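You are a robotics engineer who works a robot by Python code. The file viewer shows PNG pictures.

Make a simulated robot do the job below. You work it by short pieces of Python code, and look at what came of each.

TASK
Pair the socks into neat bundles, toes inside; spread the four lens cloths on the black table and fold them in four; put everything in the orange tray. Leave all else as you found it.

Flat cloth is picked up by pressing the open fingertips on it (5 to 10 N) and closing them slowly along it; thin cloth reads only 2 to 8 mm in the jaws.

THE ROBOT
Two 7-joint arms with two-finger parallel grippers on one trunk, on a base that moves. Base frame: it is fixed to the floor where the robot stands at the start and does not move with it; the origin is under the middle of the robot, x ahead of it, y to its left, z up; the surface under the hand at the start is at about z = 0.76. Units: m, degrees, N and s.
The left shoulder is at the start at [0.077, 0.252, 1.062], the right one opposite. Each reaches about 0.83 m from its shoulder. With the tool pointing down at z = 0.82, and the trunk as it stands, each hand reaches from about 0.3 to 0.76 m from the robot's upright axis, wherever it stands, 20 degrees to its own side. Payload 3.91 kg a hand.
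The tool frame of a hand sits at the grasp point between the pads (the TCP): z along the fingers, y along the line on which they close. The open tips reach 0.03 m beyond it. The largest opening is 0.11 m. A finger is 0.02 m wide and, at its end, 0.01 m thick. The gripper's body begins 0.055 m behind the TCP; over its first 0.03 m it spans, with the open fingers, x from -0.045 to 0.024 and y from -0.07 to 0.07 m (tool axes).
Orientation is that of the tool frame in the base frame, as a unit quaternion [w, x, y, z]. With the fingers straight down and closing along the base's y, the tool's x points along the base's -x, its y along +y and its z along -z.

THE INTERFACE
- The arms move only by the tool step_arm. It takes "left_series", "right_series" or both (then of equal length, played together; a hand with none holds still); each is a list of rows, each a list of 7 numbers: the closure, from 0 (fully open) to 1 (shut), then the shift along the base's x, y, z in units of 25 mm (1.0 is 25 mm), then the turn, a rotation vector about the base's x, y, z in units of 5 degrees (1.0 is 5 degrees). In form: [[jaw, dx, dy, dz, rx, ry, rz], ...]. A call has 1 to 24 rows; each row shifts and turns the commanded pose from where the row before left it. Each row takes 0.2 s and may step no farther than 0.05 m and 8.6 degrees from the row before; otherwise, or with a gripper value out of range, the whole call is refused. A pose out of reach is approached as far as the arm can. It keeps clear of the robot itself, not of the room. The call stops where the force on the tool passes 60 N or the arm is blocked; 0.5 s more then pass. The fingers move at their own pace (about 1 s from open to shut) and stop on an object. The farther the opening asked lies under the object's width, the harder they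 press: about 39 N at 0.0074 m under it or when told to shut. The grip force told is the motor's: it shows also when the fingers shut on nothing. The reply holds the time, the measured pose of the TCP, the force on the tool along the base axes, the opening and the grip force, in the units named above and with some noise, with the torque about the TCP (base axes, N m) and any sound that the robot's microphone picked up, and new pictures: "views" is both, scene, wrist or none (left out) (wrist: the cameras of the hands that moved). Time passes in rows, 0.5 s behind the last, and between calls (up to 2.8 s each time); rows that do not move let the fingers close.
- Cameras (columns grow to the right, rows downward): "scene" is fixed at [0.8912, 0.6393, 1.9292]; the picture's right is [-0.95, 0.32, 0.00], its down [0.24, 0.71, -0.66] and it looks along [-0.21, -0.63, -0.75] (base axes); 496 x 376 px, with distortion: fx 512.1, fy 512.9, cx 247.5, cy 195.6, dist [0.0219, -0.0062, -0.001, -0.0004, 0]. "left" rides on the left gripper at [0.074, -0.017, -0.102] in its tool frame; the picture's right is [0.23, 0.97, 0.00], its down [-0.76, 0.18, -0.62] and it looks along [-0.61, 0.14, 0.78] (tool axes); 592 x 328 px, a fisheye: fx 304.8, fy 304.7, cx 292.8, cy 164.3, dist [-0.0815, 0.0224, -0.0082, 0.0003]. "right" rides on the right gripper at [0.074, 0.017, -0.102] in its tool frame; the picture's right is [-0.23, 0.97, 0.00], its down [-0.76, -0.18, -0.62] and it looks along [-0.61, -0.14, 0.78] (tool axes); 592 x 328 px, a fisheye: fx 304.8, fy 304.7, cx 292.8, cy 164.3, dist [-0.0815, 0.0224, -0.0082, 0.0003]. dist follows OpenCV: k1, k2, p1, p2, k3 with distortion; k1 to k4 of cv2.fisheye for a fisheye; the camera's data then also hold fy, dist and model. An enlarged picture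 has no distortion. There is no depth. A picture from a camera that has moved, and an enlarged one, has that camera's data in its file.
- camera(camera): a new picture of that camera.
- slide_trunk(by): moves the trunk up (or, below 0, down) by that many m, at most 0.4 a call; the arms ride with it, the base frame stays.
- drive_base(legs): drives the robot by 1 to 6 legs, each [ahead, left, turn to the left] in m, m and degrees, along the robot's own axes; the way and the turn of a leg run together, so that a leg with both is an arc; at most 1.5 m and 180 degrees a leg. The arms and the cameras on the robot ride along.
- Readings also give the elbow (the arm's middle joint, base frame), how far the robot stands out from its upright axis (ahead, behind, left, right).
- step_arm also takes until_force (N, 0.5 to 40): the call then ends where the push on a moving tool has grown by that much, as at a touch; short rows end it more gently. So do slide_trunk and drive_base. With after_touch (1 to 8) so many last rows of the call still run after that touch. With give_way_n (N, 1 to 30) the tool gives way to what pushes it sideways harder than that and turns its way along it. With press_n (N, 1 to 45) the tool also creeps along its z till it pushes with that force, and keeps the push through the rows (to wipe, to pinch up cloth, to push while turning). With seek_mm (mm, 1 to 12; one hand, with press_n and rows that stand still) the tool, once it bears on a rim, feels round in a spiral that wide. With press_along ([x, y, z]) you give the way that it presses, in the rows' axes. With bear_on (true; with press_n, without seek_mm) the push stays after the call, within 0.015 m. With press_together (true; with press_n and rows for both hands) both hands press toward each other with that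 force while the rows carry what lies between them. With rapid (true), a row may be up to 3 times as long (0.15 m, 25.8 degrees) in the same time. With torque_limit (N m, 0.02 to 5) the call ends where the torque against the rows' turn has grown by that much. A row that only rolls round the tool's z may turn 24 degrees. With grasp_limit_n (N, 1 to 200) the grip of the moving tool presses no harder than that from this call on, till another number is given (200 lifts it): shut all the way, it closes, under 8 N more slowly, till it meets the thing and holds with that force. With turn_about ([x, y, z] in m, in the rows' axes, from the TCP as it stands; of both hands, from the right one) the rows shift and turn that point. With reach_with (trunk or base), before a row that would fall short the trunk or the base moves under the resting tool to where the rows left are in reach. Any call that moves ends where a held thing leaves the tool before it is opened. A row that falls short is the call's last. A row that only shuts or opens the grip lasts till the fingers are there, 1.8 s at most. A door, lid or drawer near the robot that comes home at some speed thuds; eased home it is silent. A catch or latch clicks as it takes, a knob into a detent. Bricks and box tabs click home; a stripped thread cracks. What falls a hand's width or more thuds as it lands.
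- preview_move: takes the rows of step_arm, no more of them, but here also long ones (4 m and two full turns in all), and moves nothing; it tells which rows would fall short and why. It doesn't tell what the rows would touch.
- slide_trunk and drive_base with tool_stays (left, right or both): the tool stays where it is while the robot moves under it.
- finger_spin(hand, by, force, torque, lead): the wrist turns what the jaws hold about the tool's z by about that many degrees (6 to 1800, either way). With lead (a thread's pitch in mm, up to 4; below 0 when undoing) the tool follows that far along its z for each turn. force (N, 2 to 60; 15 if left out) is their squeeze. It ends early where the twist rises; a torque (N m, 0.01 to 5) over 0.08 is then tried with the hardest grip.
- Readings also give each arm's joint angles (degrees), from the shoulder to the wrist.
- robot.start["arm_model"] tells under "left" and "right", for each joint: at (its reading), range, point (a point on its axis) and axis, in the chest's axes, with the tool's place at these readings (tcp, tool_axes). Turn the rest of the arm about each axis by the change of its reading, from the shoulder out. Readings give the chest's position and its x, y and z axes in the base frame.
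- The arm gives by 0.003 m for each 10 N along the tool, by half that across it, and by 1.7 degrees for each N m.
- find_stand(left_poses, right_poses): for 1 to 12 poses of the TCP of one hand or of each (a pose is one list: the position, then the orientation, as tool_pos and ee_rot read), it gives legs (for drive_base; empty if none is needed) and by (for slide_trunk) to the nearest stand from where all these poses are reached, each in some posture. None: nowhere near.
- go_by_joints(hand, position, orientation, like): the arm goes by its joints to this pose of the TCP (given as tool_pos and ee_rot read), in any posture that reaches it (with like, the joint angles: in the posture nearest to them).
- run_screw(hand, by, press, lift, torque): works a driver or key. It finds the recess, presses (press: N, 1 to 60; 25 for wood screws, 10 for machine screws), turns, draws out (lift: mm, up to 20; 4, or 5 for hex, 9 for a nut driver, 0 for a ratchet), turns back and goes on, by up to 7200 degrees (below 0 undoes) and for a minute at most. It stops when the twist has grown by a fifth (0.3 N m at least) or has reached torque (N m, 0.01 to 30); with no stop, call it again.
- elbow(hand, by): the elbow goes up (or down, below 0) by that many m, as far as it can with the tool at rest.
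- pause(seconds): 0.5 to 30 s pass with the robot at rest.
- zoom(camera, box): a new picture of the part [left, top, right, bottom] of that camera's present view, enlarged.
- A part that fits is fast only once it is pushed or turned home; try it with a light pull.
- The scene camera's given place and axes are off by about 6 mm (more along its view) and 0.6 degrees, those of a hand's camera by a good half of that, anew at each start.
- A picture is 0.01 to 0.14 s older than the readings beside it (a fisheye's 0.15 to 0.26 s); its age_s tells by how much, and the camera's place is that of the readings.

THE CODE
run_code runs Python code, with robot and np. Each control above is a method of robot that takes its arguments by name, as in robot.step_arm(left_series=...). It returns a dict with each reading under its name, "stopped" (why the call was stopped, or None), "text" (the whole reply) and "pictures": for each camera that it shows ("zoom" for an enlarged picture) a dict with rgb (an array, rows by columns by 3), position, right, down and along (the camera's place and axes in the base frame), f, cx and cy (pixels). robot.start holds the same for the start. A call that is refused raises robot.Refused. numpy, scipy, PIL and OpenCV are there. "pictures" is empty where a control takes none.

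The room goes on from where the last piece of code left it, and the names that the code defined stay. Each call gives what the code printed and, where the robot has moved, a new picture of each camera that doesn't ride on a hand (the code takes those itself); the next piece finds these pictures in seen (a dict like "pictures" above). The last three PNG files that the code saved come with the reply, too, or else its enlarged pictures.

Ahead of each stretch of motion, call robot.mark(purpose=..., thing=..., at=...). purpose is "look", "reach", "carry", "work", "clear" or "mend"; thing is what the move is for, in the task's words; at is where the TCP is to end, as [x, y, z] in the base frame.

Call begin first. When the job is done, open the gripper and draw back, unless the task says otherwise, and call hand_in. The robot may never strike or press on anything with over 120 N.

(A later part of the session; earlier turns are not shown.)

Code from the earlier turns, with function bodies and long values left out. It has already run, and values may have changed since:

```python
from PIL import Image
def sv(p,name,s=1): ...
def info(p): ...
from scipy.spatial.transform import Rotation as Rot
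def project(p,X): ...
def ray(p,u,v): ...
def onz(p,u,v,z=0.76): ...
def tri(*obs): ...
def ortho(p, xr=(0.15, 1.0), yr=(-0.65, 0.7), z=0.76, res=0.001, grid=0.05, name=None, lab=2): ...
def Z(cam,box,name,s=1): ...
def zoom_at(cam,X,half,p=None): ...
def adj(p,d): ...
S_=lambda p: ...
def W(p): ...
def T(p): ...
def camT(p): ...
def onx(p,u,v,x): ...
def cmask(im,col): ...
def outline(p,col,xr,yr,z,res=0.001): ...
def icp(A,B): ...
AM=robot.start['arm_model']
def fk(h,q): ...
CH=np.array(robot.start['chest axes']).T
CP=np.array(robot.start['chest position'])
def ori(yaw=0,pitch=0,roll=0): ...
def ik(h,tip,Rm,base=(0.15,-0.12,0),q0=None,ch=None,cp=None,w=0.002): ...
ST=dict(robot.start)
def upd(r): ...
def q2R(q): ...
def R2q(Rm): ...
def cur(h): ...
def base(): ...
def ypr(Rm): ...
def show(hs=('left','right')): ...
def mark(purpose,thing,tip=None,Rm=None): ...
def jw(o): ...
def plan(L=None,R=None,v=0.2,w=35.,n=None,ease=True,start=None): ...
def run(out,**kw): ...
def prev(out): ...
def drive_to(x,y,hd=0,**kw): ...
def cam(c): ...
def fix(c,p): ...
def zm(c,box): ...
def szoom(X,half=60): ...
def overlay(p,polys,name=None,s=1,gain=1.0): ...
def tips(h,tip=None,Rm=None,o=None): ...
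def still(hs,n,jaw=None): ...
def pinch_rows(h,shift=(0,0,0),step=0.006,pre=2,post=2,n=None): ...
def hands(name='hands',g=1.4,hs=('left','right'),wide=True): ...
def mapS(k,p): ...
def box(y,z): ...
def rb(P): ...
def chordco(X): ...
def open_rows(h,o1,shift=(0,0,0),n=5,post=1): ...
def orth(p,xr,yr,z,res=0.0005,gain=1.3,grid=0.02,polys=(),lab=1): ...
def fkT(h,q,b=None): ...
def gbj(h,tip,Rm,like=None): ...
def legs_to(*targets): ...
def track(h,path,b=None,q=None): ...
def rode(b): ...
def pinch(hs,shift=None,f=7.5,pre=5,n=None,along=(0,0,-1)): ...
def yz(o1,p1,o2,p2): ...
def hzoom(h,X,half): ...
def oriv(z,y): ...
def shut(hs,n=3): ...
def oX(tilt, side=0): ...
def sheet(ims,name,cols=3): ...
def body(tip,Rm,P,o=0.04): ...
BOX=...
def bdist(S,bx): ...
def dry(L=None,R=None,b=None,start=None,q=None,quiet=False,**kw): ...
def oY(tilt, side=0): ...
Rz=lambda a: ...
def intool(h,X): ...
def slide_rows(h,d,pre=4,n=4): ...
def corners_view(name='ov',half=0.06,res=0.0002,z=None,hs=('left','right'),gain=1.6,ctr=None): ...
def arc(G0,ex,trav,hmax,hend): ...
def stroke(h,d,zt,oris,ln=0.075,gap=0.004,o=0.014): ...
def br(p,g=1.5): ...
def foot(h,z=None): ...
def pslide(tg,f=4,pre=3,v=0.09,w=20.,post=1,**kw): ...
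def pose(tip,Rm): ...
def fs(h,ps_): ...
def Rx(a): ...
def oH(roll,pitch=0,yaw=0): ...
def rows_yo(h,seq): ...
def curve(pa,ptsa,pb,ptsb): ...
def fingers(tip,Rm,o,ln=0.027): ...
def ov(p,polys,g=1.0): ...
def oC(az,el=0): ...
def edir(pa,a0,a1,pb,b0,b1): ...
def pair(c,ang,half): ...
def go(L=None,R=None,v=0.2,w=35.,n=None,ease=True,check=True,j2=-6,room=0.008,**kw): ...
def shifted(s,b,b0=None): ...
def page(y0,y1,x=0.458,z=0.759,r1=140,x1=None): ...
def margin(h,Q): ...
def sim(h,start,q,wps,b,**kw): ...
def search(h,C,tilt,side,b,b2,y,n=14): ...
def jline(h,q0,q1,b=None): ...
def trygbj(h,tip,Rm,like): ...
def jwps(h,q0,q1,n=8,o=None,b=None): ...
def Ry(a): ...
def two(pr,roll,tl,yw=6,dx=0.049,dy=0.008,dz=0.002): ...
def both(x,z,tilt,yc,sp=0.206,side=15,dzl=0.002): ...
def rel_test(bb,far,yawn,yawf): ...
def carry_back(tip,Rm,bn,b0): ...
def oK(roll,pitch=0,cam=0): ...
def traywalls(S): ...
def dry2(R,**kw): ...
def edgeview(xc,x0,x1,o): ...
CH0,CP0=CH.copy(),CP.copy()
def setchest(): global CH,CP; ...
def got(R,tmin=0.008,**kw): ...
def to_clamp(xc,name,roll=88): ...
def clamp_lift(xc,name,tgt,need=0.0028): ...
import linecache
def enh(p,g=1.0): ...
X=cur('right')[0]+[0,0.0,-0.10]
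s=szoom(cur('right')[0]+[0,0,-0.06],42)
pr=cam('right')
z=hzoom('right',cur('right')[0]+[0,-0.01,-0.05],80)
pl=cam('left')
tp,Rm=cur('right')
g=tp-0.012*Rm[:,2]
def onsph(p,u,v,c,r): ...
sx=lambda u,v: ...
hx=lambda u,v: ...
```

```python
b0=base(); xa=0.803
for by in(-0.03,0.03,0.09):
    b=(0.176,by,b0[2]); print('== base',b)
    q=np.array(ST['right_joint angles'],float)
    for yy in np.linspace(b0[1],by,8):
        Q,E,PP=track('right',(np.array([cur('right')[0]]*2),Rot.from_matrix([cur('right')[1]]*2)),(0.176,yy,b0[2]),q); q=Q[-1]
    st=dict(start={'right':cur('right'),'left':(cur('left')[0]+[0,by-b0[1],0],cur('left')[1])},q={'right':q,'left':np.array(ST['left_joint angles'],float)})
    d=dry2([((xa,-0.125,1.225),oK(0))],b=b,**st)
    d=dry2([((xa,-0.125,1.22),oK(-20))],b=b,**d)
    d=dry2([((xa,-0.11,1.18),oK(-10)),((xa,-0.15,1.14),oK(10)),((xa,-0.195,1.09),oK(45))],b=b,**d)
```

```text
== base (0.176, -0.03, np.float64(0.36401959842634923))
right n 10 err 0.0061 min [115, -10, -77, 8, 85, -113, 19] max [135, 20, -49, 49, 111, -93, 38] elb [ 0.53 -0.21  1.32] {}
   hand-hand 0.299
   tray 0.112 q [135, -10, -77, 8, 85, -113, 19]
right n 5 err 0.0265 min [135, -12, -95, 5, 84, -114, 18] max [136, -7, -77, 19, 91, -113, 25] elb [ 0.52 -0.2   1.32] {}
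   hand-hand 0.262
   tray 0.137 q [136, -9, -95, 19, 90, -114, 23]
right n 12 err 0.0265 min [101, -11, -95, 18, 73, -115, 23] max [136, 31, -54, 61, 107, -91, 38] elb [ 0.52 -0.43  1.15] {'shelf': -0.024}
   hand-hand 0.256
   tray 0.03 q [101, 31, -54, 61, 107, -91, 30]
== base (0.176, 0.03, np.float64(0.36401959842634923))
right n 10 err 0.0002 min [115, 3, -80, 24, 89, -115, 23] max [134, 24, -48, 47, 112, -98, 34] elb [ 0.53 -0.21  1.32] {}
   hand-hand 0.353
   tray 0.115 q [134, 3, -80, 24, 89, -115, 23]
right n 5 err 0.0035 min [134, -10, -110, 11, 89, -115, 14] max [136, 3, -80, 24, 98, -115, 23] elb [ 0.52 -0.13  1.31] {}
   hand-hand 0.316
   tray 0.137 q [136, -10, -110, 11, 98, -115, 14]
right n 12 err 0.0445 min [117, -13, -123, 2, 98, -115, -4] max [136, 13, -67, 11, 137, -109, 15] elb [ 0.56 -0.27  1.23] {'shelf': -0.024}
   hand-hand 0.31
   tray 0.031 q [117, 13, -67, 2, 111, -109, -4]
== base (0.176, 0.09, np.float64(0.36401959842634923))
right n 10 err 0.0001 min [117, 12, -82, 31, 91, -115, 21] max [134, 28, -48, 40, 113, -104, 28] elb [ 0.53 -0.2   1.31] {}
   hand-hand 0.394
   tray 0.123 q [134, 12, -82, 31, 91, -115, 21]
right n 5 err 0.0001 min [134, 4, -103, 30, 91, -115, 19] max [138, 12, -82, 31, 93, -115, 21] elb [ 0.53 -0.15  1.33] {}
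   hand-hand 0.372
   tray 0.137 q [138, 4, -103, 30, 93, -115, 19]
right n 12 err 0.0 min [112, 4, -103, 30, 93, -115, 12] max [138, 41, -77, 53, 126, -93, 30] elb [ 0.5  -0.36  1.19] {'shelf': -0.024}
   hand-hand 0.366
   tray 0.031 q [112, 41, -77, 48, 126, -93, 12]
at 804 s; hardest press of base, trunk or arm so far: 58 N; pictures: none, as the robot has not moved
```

```python
mark('carry','green lens cloth',(0.803,-0.195,1.09),oK(45))
drive_to(0.176,0.09,0,tool_stays='right'); setchest(); show(['right','left'])
W1=[((xa,-0.125,1.228),oK(0))]
d=dry2(W1); out,path=plan(None,W1,0.1,40); print(prev(out))
out,path=plan(None,W1+[((xa,-0.125,1.222),oK(-20))],0.1,40); print(prev(out))
```

```text
t 808.9 stopped None base [ 0.179  0.087 -0.236]
  right tip [ 0.8027 -0.1218  1.2493] ypr [-0.1 -0.3 54.7] F [-0.3 -0.3 -0.2] open 0.01 grip 39.0 q [117, 27, -49, 39, 114, -104, 28] elb [ 0.53 -0.3   1.24]
  left tip [0.7363 0.3805 1.0096] ypr [-89.4  -0.2  17.9] F [0.9 0.2 1.7] open 0.0119 grip 0.1 q [98, 52, -66, 103, 71, -93, -43] elb [0.45 0.58 1.14]
  > hardest press of base, trunk or arm so far: 58 N
  > stops so far: 1
right n 10 err 0.0002 min [117, 9, -83, 28, 91, -115, 20] max [134, 27, -49, 39, 113, -104, 28] elb [ 0.53 -0.19  1.32] {}
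   hand-hand 0.394
   tray 0.126 q [134, 9, -83, 28, 91, -115, 20]
every row is in reach
every row is in reach
at 810 s; hardest press of base, trunk or arm so far: 58 N; pictures: scene
```

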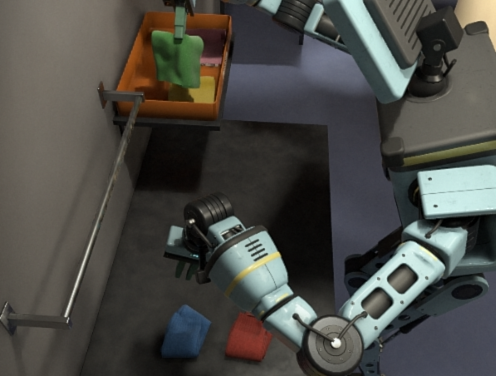

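```python
got([((xa,-0.125,1.228),oK(0))],v=0.1,w=40); show(['right'])
def lookg(name='a'):
    global s,z,pr
    tp=cur('right')[0]
    s=szoom(tp+[0,0,-0.06],50); pr=cam('right'); z=hzoom('right',tp+[0,0,-0.04],120)
    sheet([br(z,1.4).resize((700,700)),br(s,1.2).resize((924,700))],name,2)
lookg()
```

```text
t 811.9 stopped None base [ 0.179  0.087 -0.236]
  right tip [ 0.8032 -0.125   1.2277] ypr [ 0.  -0.2 -0.2] F [ 0.4 -0.2 -0.3] open 0.0024 grip 38.9 q [133, 9, -78, 27, 86, -116, 20] elb [ 0.53 -0.19  1.31]
  > right joints allow a turn about the tool's z of: [150.0, -190.0]
  > hardest press of base, trunk or arm so far: 58 N
  > stops so far: 1
at 814 s; hardest press of base, trunk or arm so far: 58 N; pictures: scene, a.png
```

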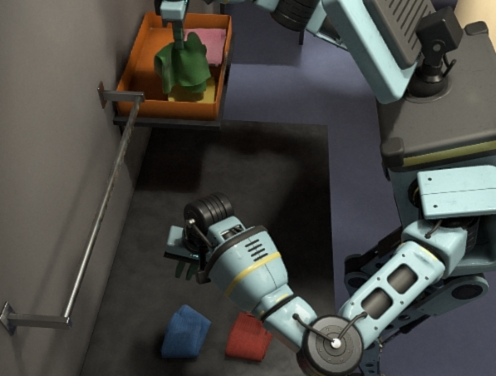

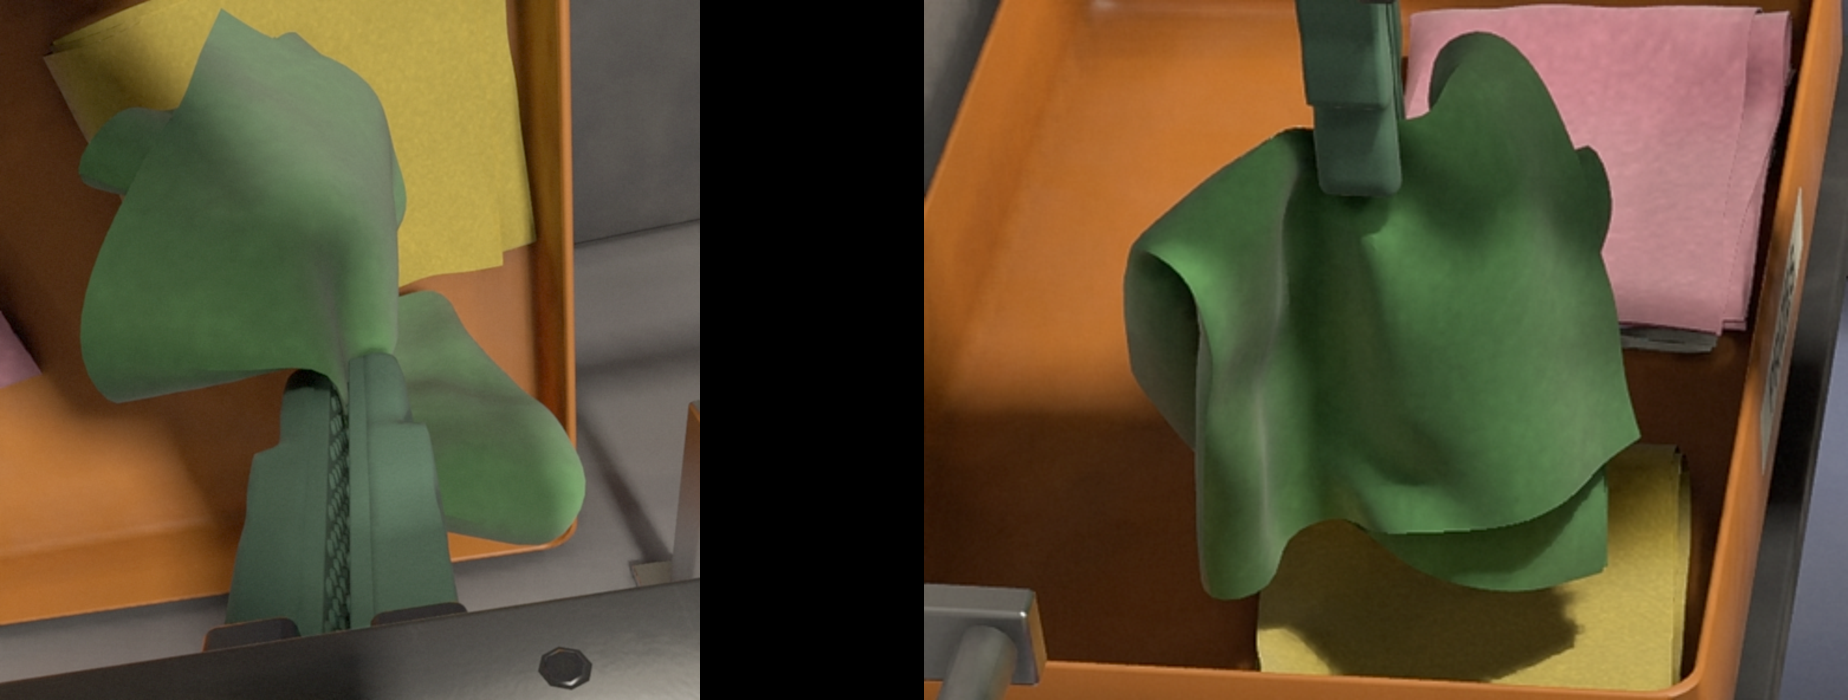

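```python
tp=cur('right')[0]
hx=lambda u,v:(u*592/700,v*592/700); sx=lambda u,v:((u-924)*496/924,v*376/700)
for nm,a,b in(('top foot near',(221,10),(1640,437)),('2nd foot near',(295,35),(1606,570)),('near shoulder',(100,380),(1480,35)),('inner loop end',(82,165),(1588,150)),('far shoulder',(560,530),(1140,245)),('far foot',(440,293),(1220,598))):
    X,e=tri((z,*hx(*a)),(s,*sx(*b))); print(nm,(X-tp).round(3),e)
```

```text
top foot near [-0.065 -0.019 -0.096] [0.0005, 0.0005]
2nd foot near [-0.054 -0.005 -0.132] [0.0012, 0.0012]
near shoulder [-0.023 -0.043  0.013] [0.002, 0.002]
inner loop end [-0.051 -0.043 -0.022] [0.0002, 0.0002]
far shoulder [ 0.051  0.042 -0.001] [0.0005, 0.0005]
far foot [ 0.044  0.027 -0.126] [0.0048, 0.0048]
at 814 s; hardest press of base, trunk or arm so far: 58 N; pictures: none, as the robot has not moved
```

```python
print(np.array(AM['right']['range']).round().tolist()); print(CP.round(3),CP0.round(3)); print(BOX)
yc=0.09
for nm,ch,cp in(('high',CH,CP),('low',CH0,CP0)):
  for bx in(-0.18,-0.10,-0.02):
    for tl,ti in((88,12),(88,25),(75,15)):
        Rm=Rz(ti)@oX(tl); best=None
        for q0 in([0,30,-20,100,90,-20,0],[-20,40,-30,110,100,0,-20],[20,50,-50,110,60,20,10]):
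            q,e,P=ik('right',(0.38,yc-0.058,0.762),Rm,(bx,yc,0),np.array(q0,float),ch,cp)
            if best is None or e<best[1]-1e-3: best=(q,e,P)
        q,e,P=best; print(nm,bx,tl,ti,q.round().astype(int).tolist(),round(e,3),'elb',P[3].round(2),'wr',P[5].round(2))
```

```text
[[-66.0, 170.0], [-23.0, 147.0], [-147.0, 147.0], [2.0, 144.0], [-164.0, 164.0], [-115.0, 115.0], [-172.0, 172.0]]
[ 0.03  -0.001  1.192] [ 0.06  -0.     1.073]
{'shelf': ((0.7, -0.467, 1.044), (0.98, -0.033, 1.121)), 'wall': ((0.98, -2, 0), (2, 2, 3)), 'table': ((0.385, -0.417, 0.735), (0.98, 0.58, 0.76)), 'rail': ((0.875, 0.0, 1.15), (0.98, 0.57, 1.175))}
high -0.18 88 12 [20, -5, -21, 79, -135, -13, 41] 0.0 elb [-0.11 -0.13  0.85] wr [ 0.16 -0.01  0.77]
high -0.18 88 25 [23, 3, -23, 80, -17, 9, -70] 0.0 elb [-0.1  -0.17  0.85] wr [ 0.18 -0.06  0.77]
high -0.18 75 15 [24, 5, -31, 89, -41, -21, -40] 0.0 elb [-0.09 -0.18  0.85] wr [ 0.17 -0.02  0.82]
high -0.1 88 12 [8, -2, -24, 91, -132, -15, 36] 0.0 elb [-0.1  -0.14  0.86] wr [ 0.16 -0.01  0.77]
high -0.1 88 25 [10, 6, -24, 92, -4, 8, -86] 0.0 elb [-0.09 -0.18  0.85] wr [ 0.18 -0.06  0.77]
high -0.1 75 15 [15, 12, -38, 101, -53, -27, -28] 0.0 elb [-0.07 -0.21  0.85] wr [ 0.17 -0.02  0.82]
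high -0.02 88 12 [-8, -10, -16, 99, -8, 15, -99] 0.0 elb [-0.11 -0.09  0.89] wr [ 0.16 -0.01  0.77]
high -0.02 88 25 [-1, 9, -26, 101, 14, 12, -106] 0.0 elb [-0.08 -0.2   0.87] wr [ 0.18 -0.06  0.77]
high -0.02 75 15 [2, 12, -37, 110, -65, -26, -24] 0.0 elb [-0.06 -0.22  0.87] wr [ 0.17 -0.02  0.82]
low -0.18 88 12 [28, 3, -29, 108, -50, -23, -42] 0.0 elb [-0.1  -0.16  0.73] wr [ 0.16 -0.01  0.77]
low -0.18 88 25 [32, 14, -30, 109, -20, -16, -59] 0.0 elb [-0.08 -0.23  0.74] wr [ 0.18 -0.06  0.77]
low -0.18 75 15 [34, 8, -33, 115, -22, -42, -60] 0.0 elb [-0.07 -0.19  0.73] wr [ 0.17 -0.02  0.82]
low -0.1 88 12 [10, -4, -25, 119, -48, -15, -56] 0.0 elb [-0.12 -0.13  0.74] wr [ 0.16 -0.01  0.77]
low -0.1 88 25 [18, 13, -29, 120, -25, -15, -61] 0.0 elb [-0.08 -0.22  0.74] wr [ 0.18 -0.06  0.77]
low -0.1 75 15 [20, 8, -34, 126, -30, -42, -61] 0.0 elb [-0.07 -0.19  0.73] wr [ 0.17 -0.02  0.82]
low -0.02 88 12 [-6, -6, -26, 126, -73, -7, -38] 0.0 elb [-0.13 -0.11  0.79] wr [ 0.16 -0.01  0.77]
low -0.02 88 25 [1, 11, -28, 128, -30, -9, -66] 0.0 elb [-0.09 -0.21  0.77] wr [ 0.18 -0.06  0.77]
low -0.02 75 15 [1, 4, -33, 134, -36, -33, -69] 0.0 elb [-0.09 -0.17  0.76] wr [ 0.17 -0.02  0.82]
at 814 s; hardest press of base, trunk or arm so far: 58 N; pictures: none, as the robot has not moved
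```

```python
for W1 in ([((0.795,-0.12,1.252),oK(0,2)),((0.775,-0.11,1.268),oK(0,3)),((0.72,-0.09,1.27),oK(0,3))],):
    d=dry2(W1,v=0.1); out,path=plan(None,W1,0.1,40); print(prev(out))
print(cur('left'))
```

```text
right n 8 err 0.0001 min [135, 9, -86, 27, 92, -115, 20] max [141, 22, -83, 64, 106, -115, 46] elb [ 0.5  -0.27  1.34] {}
   hand-hand 0.361
   tray 0.156 q [141, 22, -84, 64, 106, -115, 46]
every row is in reach
(array([0.7364, 0.3807, 1.0095]), array([[-0.0096,  0.9516,  0.3073],
       [ 0.9999,  0.0083,  0.0056],
       [ 0.0028,  0.3074, -0.9516]]))
at 814 s; hardest press of base, trunk or arm so far: 58 N; pictures: scene
```

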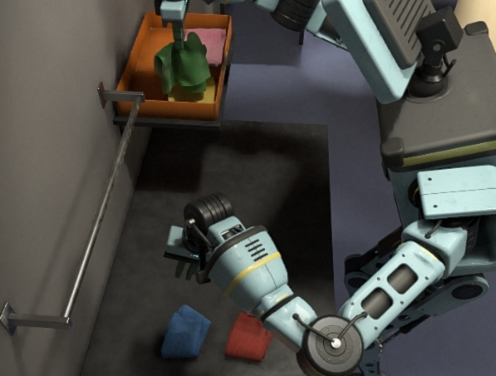

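```python
mark('mend','green lens cloth',(0.38,0.087,0.765),oX(80))
got([((0.795,-0.12,1.252),oK(0,2)),((0.775,-0.11,1.268),oK(0,3))],v=0.08)
drive_to(-0.08,0.087,0); setchest()
upd(robot.slide_trunk(by=-0.12)); setchest(); show()
lookg()
```

```text
t 821.1 stopped None base [-0.084  0.086 -0.236]
  left tip [0.4739 0.3834 0.891 ] ypr [-89.3  -0.2  18.1] F [1.  0.2 1.7] open 0.0119 grip 0.1 q [93, 49, -44, 110, 64, -105, -44] elb [0.21 0.58 0.97]
  right tip [ 0.515  -0.1059  1.1499] ypr [0.5 3.1 0.4] F [ 0.  -0.3 -0.6] open 0.0024 grip 39.3 q [151, 20, -84, 53, 102, -115, 37] elb [ 0.28 -0.25  1.22]
  > hardest press of base, trunk or arm so far: 58 N
  > stops so far: 1
at 822 s; hardest press of base, trunk or arm so far: 58 N; pictures: scene, a.png
```

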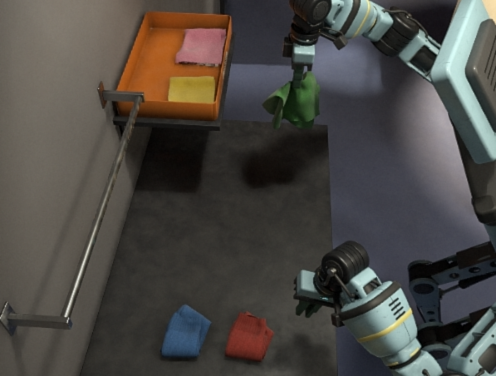

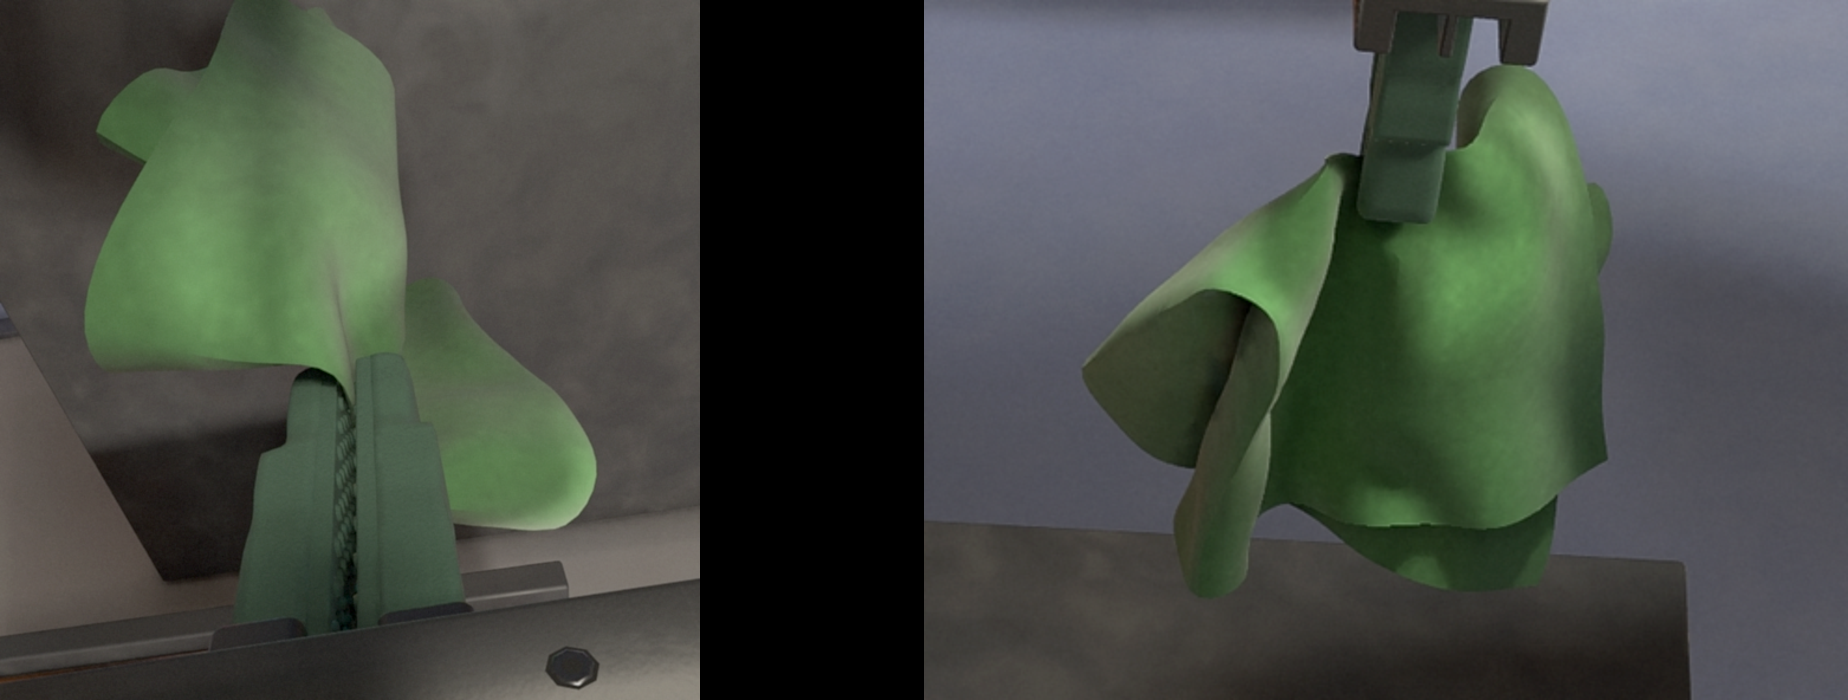

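```python
Rl=Ry(-4)@ori(52)
W1=[((0.535,-0.02,1.02),Ry(-4)@ori(28)),((0.545,0.05,0.915),Rl)]
d=dry2(W1,v=0.15); go(R=W1,v=0.15); setchest(); show(['right'])
lookg()
```

```text
right n 12 err 0.0001 min [130, 7, -90, 53, 93, -115, 1] max [151, 20, -85, 64, 103, -92, 37] elb [ 0.32 -0.18  1.11] {}
   hand-hand 0.219
   tray 0.097 q [130, 7, -90, 61, 93, -92, 1]
t 824.6 stopped None base [-0.084  0.086 -0.236]
  right tip [0.5451 0.0497 0.9139] ypr [52.1  2.7 -3. ] F [ 0.1 -0.9 -0.3] open 0.0024 grip 38.8 q [130, 8, -89, 61, 92, -92, 2] elb [ 0.32 -0.18  1.1 ]
  > right joints allow a turn about the tool's z of: [170.0, -170.0]
  > hardest press of base, trunk or arm so far: 58 N
  > stops so far: 1
at 825 s; hardest press of base, trunk or arm so far: 58 N; pictures: scene, a.png
```

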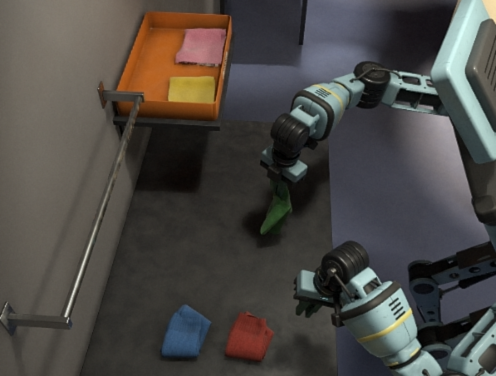

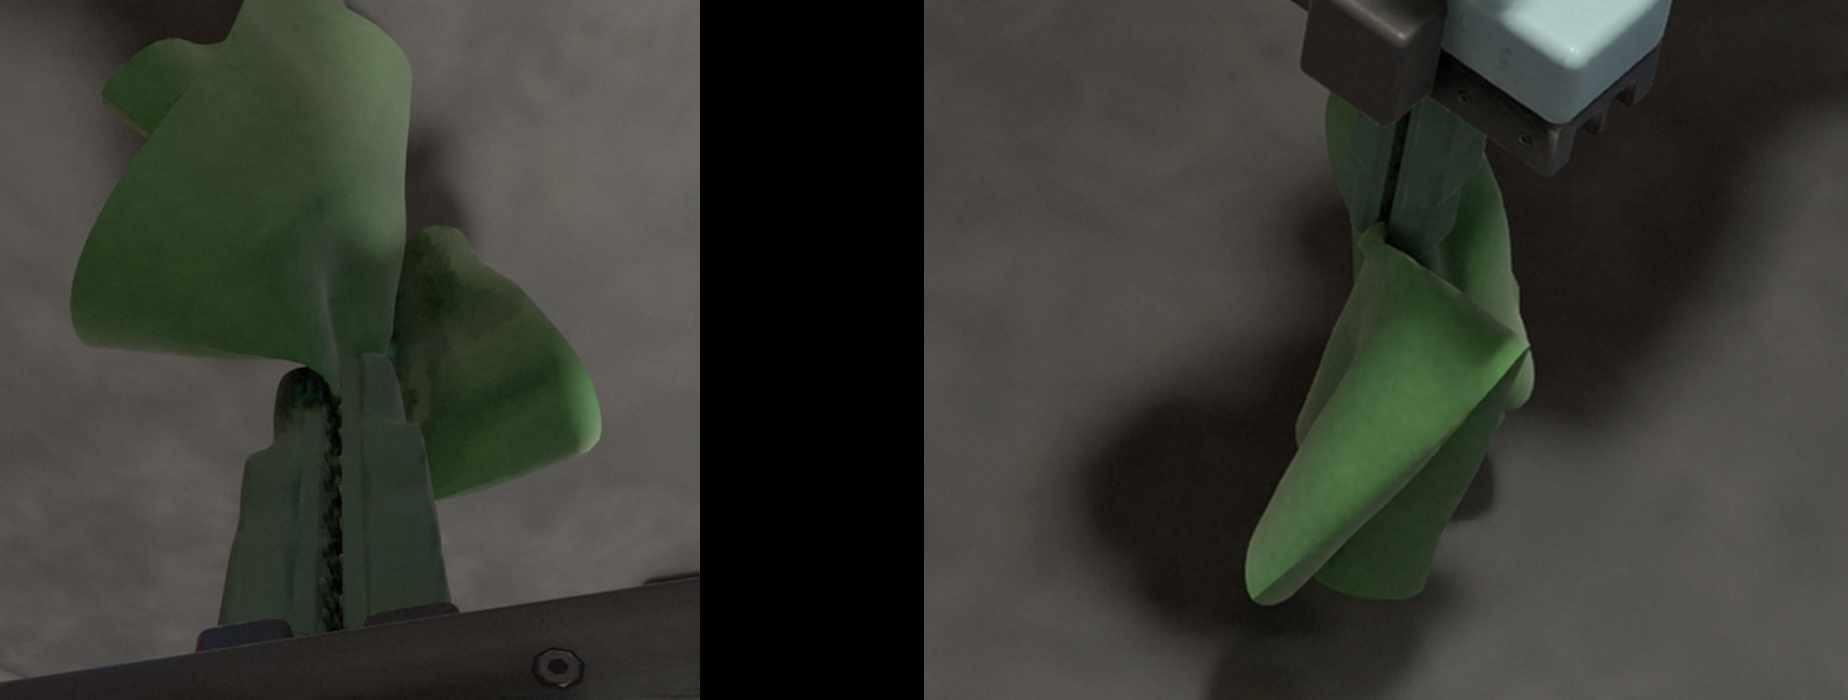

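```python
W1=[((0.535,0.05,0.878),Ry(-4)@ori(54)),((0.505,0.055,0.842),Ry(-5)@ori(58)),((0.465,0.06,0.812),Ry(-8)@ori(62)),((0.435,0.062,0.80),Ry(-10)@ori(65))]
d=dry2(W1,v=0.08); go(R=W1,v=0.08); setchest(); show(['right'])
def lookt(X,name='a',half=42,hh=140):
    global s,z,pr
    s=szoom(np.array(X),half); pr=cam('right')
    sheet([br(pr,1.6).resize((1040,576)),br(s,1.5).resize((760,576))],name,2)
lookt((0.48,0.06,0.78))
```

```text
right n 13 err 0.0002 min [122, 8, -97, 61, 79, -92, 1] max [130, 17, -89, 98, 92, -82, 17] elb [ 0.32 -0.23  1.06] {}
   hand-hand 0.209
   tray 0.103 q [122, 17, -97, 98, 79, -82, 17]
t 828.1 stopped None base [-0.084  0.086 -0.236]
  right tip [0.4353 0.0621 0.8001] ypr [65.1  4.2 -9.3] F [ 0.1 -0.5  0. ] open 0.0024 grip 39.2 q [122, 17, -97, 98, 78, -82, 18] elb [ 0.32 -0.23  1.05]
  > right joints allow a turn about the tool's z of: [170.0, -190.0]
  > hardest press of base, trunk or arm so far: 58 N
  > stops so far: 1
at 828 s; hardest press of base, trunk or arm so far: 58 N; pictures: scene, a.png
```

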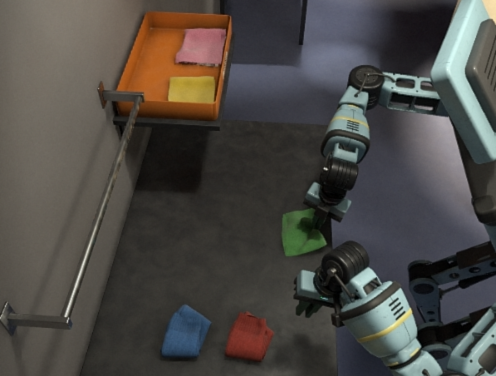

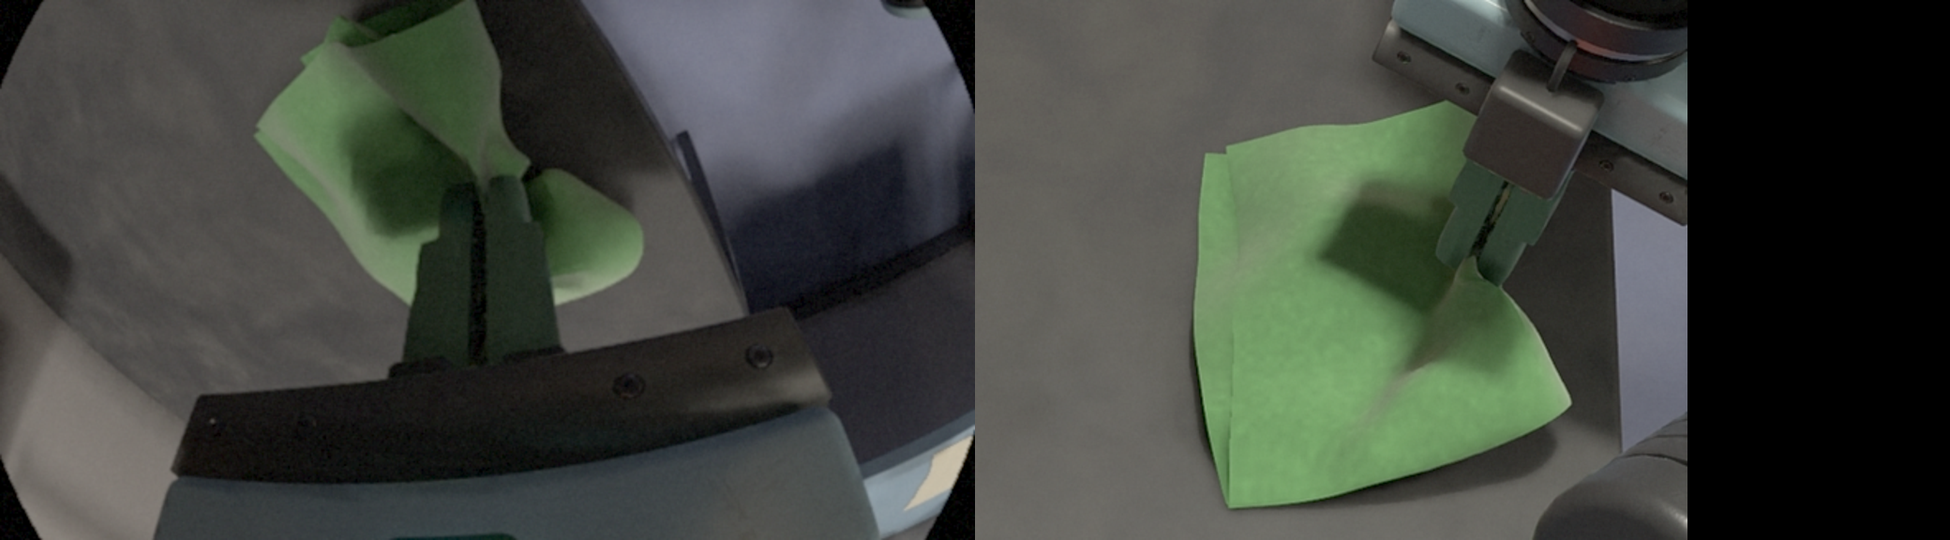

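```python
z=hzoom('right',np.array([0.47,0.0,0.775]),70)
sheet([orth(s,(0.36,0.58),(-0.06,0.20),0.762,res=0.0004,gain=1.4),orth(pr,(0.36,0.58),(-0.06,0.20),0.759,res=0.0004,gain=1.6),br(z,1.6)],'a',3)
for tl in(55,65):
    d=dry2([((0.41,0.058,0.785),Ry(-30)@ori(78)),((0.378,0.055,0.768),oX(tl))])
```

```text
right n 10 err 0.0 min [121, 8, -123, 98, 24, -99, 18] max [123, 18, -97, 126, 78, -81, 41] elb [ 0.33 -0.19  1.04] {}
   hand-hand 0.209
   tray 0.248 q [121, 8, -123, 126, 24, -99, 41]
right n 11 err 0.0 min [119, 3, -129, 98, 15, -107, 18] max [123, 18, -97, 125, 78, -81, 45] elb [ 0.33 -0.16  1.02] {}
   hand-hand 0.209
   tray 0.248 q [119, 3, -129, 125, 15, -107, 45]
at 828 s; hardest press of base, trunk or arm so far: 58 N; pictures: a.png
```

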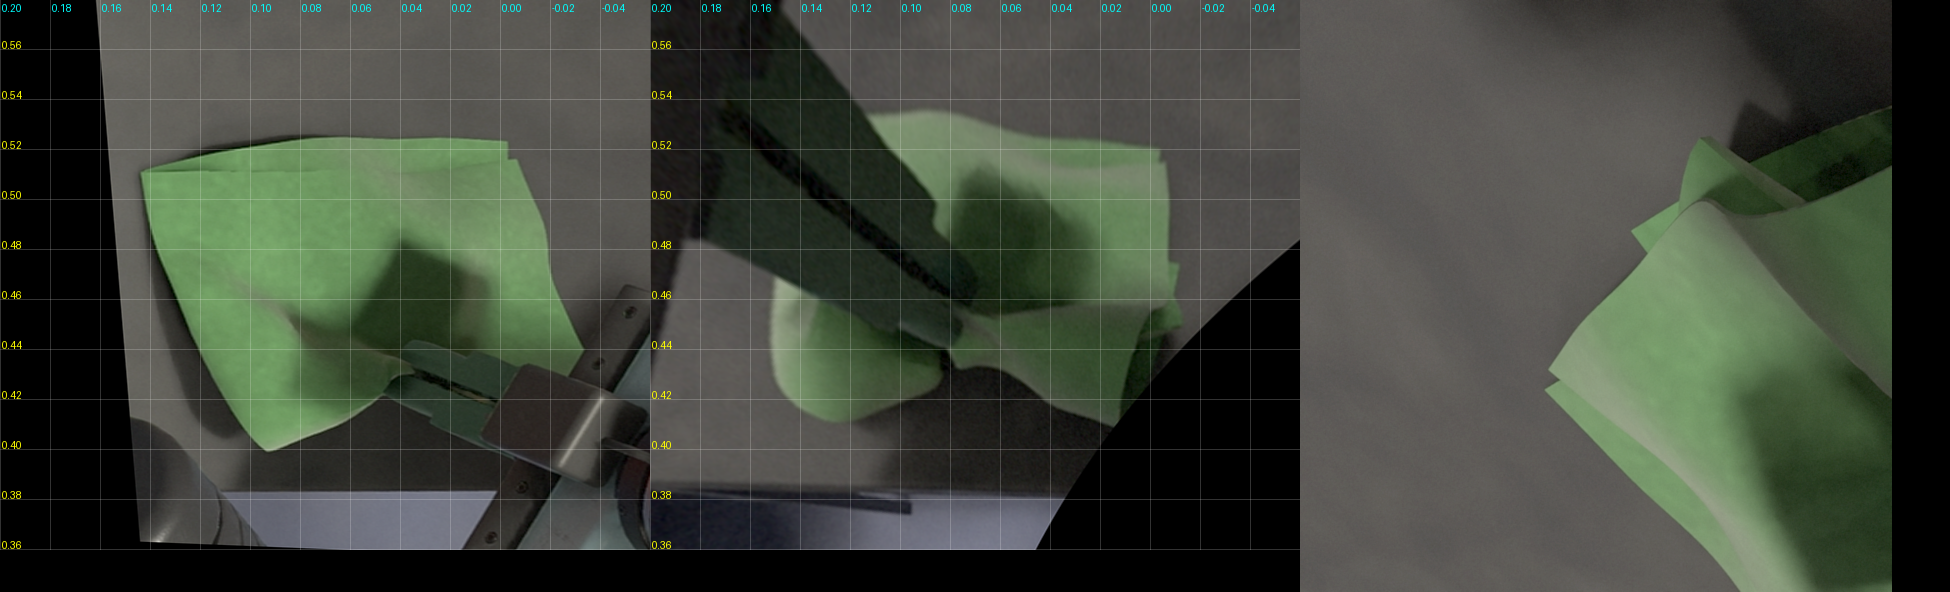

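```python
W1=[((0.408,0.058,0.787),Ry(-30)@ori(78)),((0.380,0.055,0.769),oX(55))]
go(R=W1,v=0.06,w=25); setchest(); show(['right'])
lookt((0.44,0.05,0.77))
z=hzoom('right',np.array([0.42,-0.01,0.765]),90)
sheet([orth(s,(0.34,0.54),(-0.06,0.17),0.762,res=0.00035,gain=1.4),br(z,1.6)],'b',2)
```

```text
t 831.2 stopped None base [-0.084  0.086 -0.236]
  right tip [0.3801 0.0552 0.7694] ypr [ 89.9  -0.1 -55. ] F [0.2 0.2 1.4] open 0.0024 grip 39.2 q [121, 8, -123, 126, 24, -99, 40] elb [ 0.33 -0.19  1.04]
  > right joints allow a turn about the tool's z of: [230.0, -80.0]
  > hardest press of base, trunk or arm so far: 58 N
  > stops so far: 1
at 831 s; hardest press of base, trunk or arm so far: 58 N; pictures: scene, a.png, b.png
```

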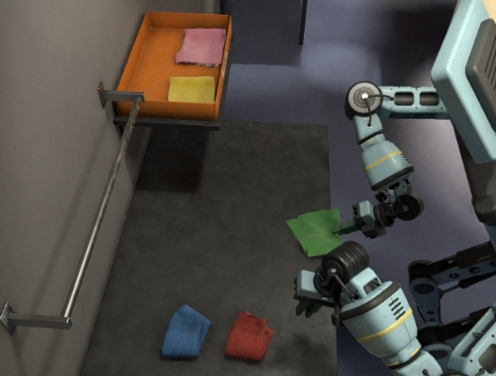

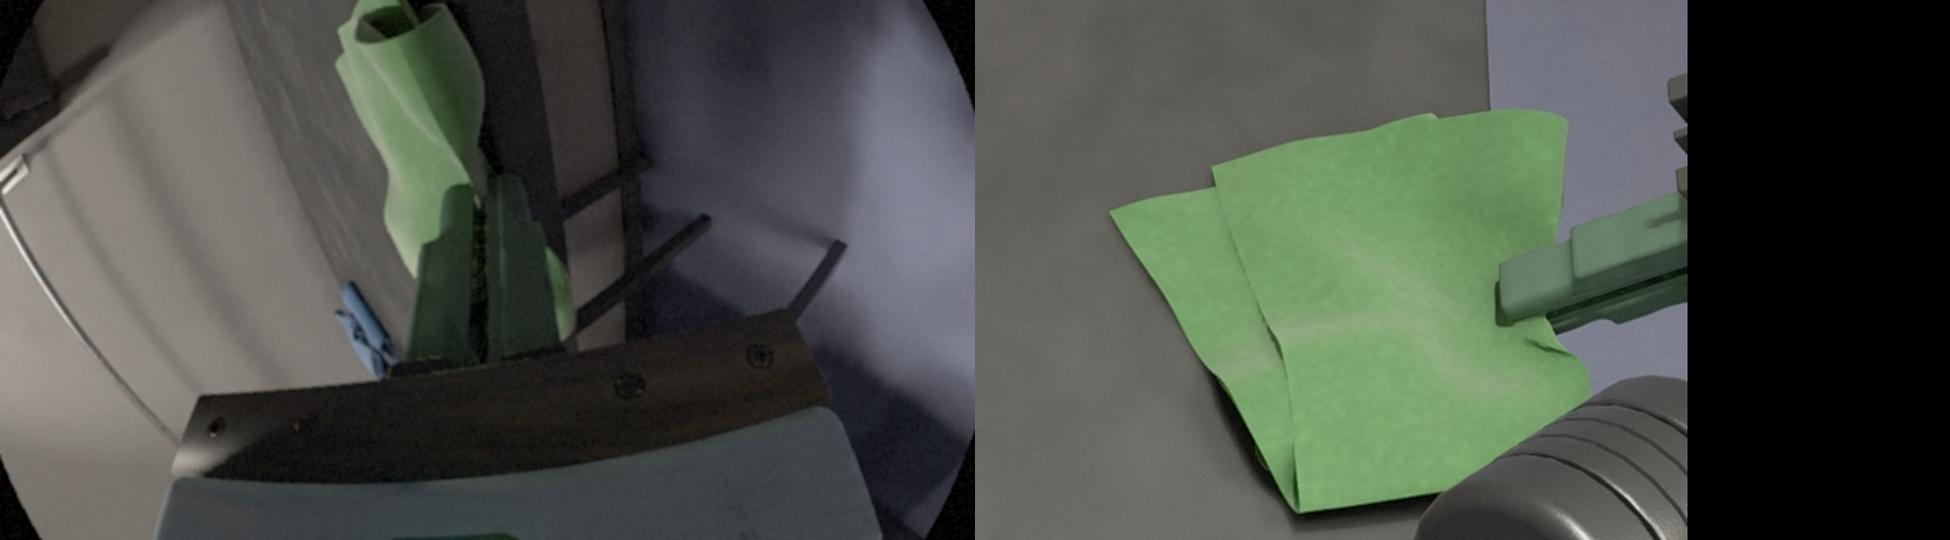

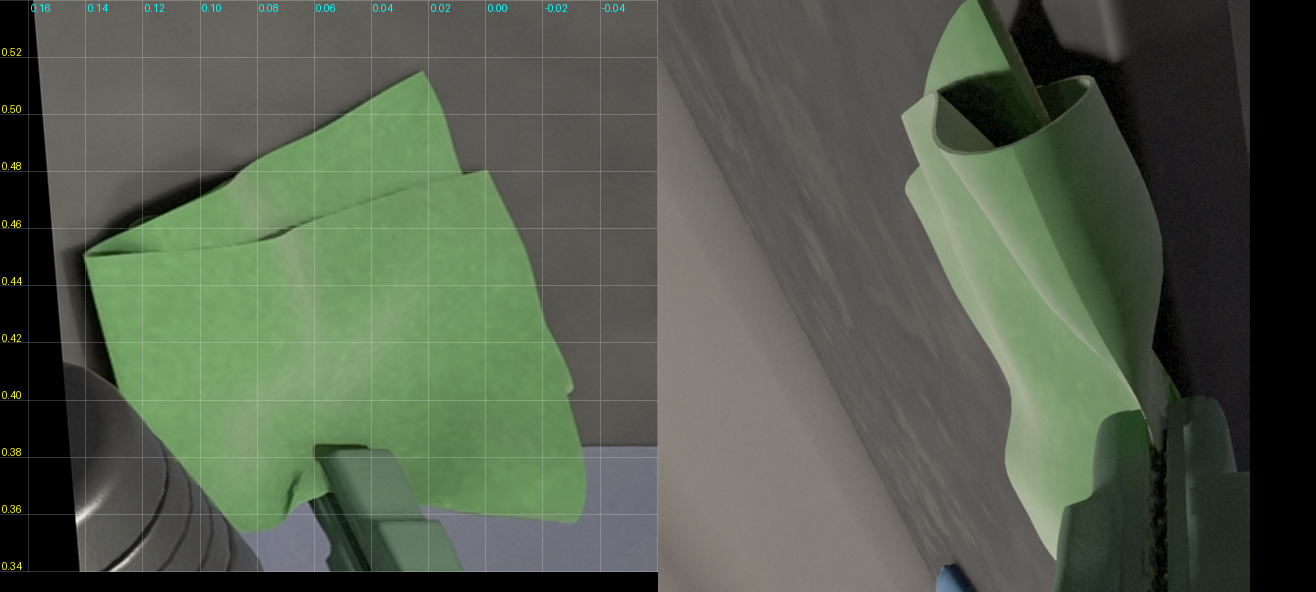

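```python
pl=cam('left'); zl=hzoom('left',np.array([0.42,0.09,0.765]),50)
s=szoom(np.array([0.45,0.085,0.765]),24)
sheet([br(pl,1.6).resize((1068,592)),br(zl,1.7)],'a',2); br(s,1.5).resize((992,752),Image.LANCZOS).save('b.png')
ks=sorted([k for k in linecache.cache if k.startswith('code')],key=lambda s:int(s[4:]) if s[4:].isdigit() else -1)
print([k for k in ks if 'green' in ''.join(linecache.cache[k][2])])
```

```text
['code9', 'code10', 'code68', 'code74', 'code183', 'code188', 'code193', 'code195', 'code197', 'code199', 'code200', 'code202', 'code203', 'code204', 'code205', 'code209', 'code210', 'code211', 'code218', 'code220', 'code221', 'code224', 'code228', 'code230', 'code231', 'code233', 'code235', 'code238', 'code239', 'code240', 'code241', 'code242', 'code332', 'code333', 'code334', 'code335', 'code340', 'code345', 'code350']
at 831 s; hardest press of base, trunk or arm so far: 58 N; pictures: a.png, b.png
```

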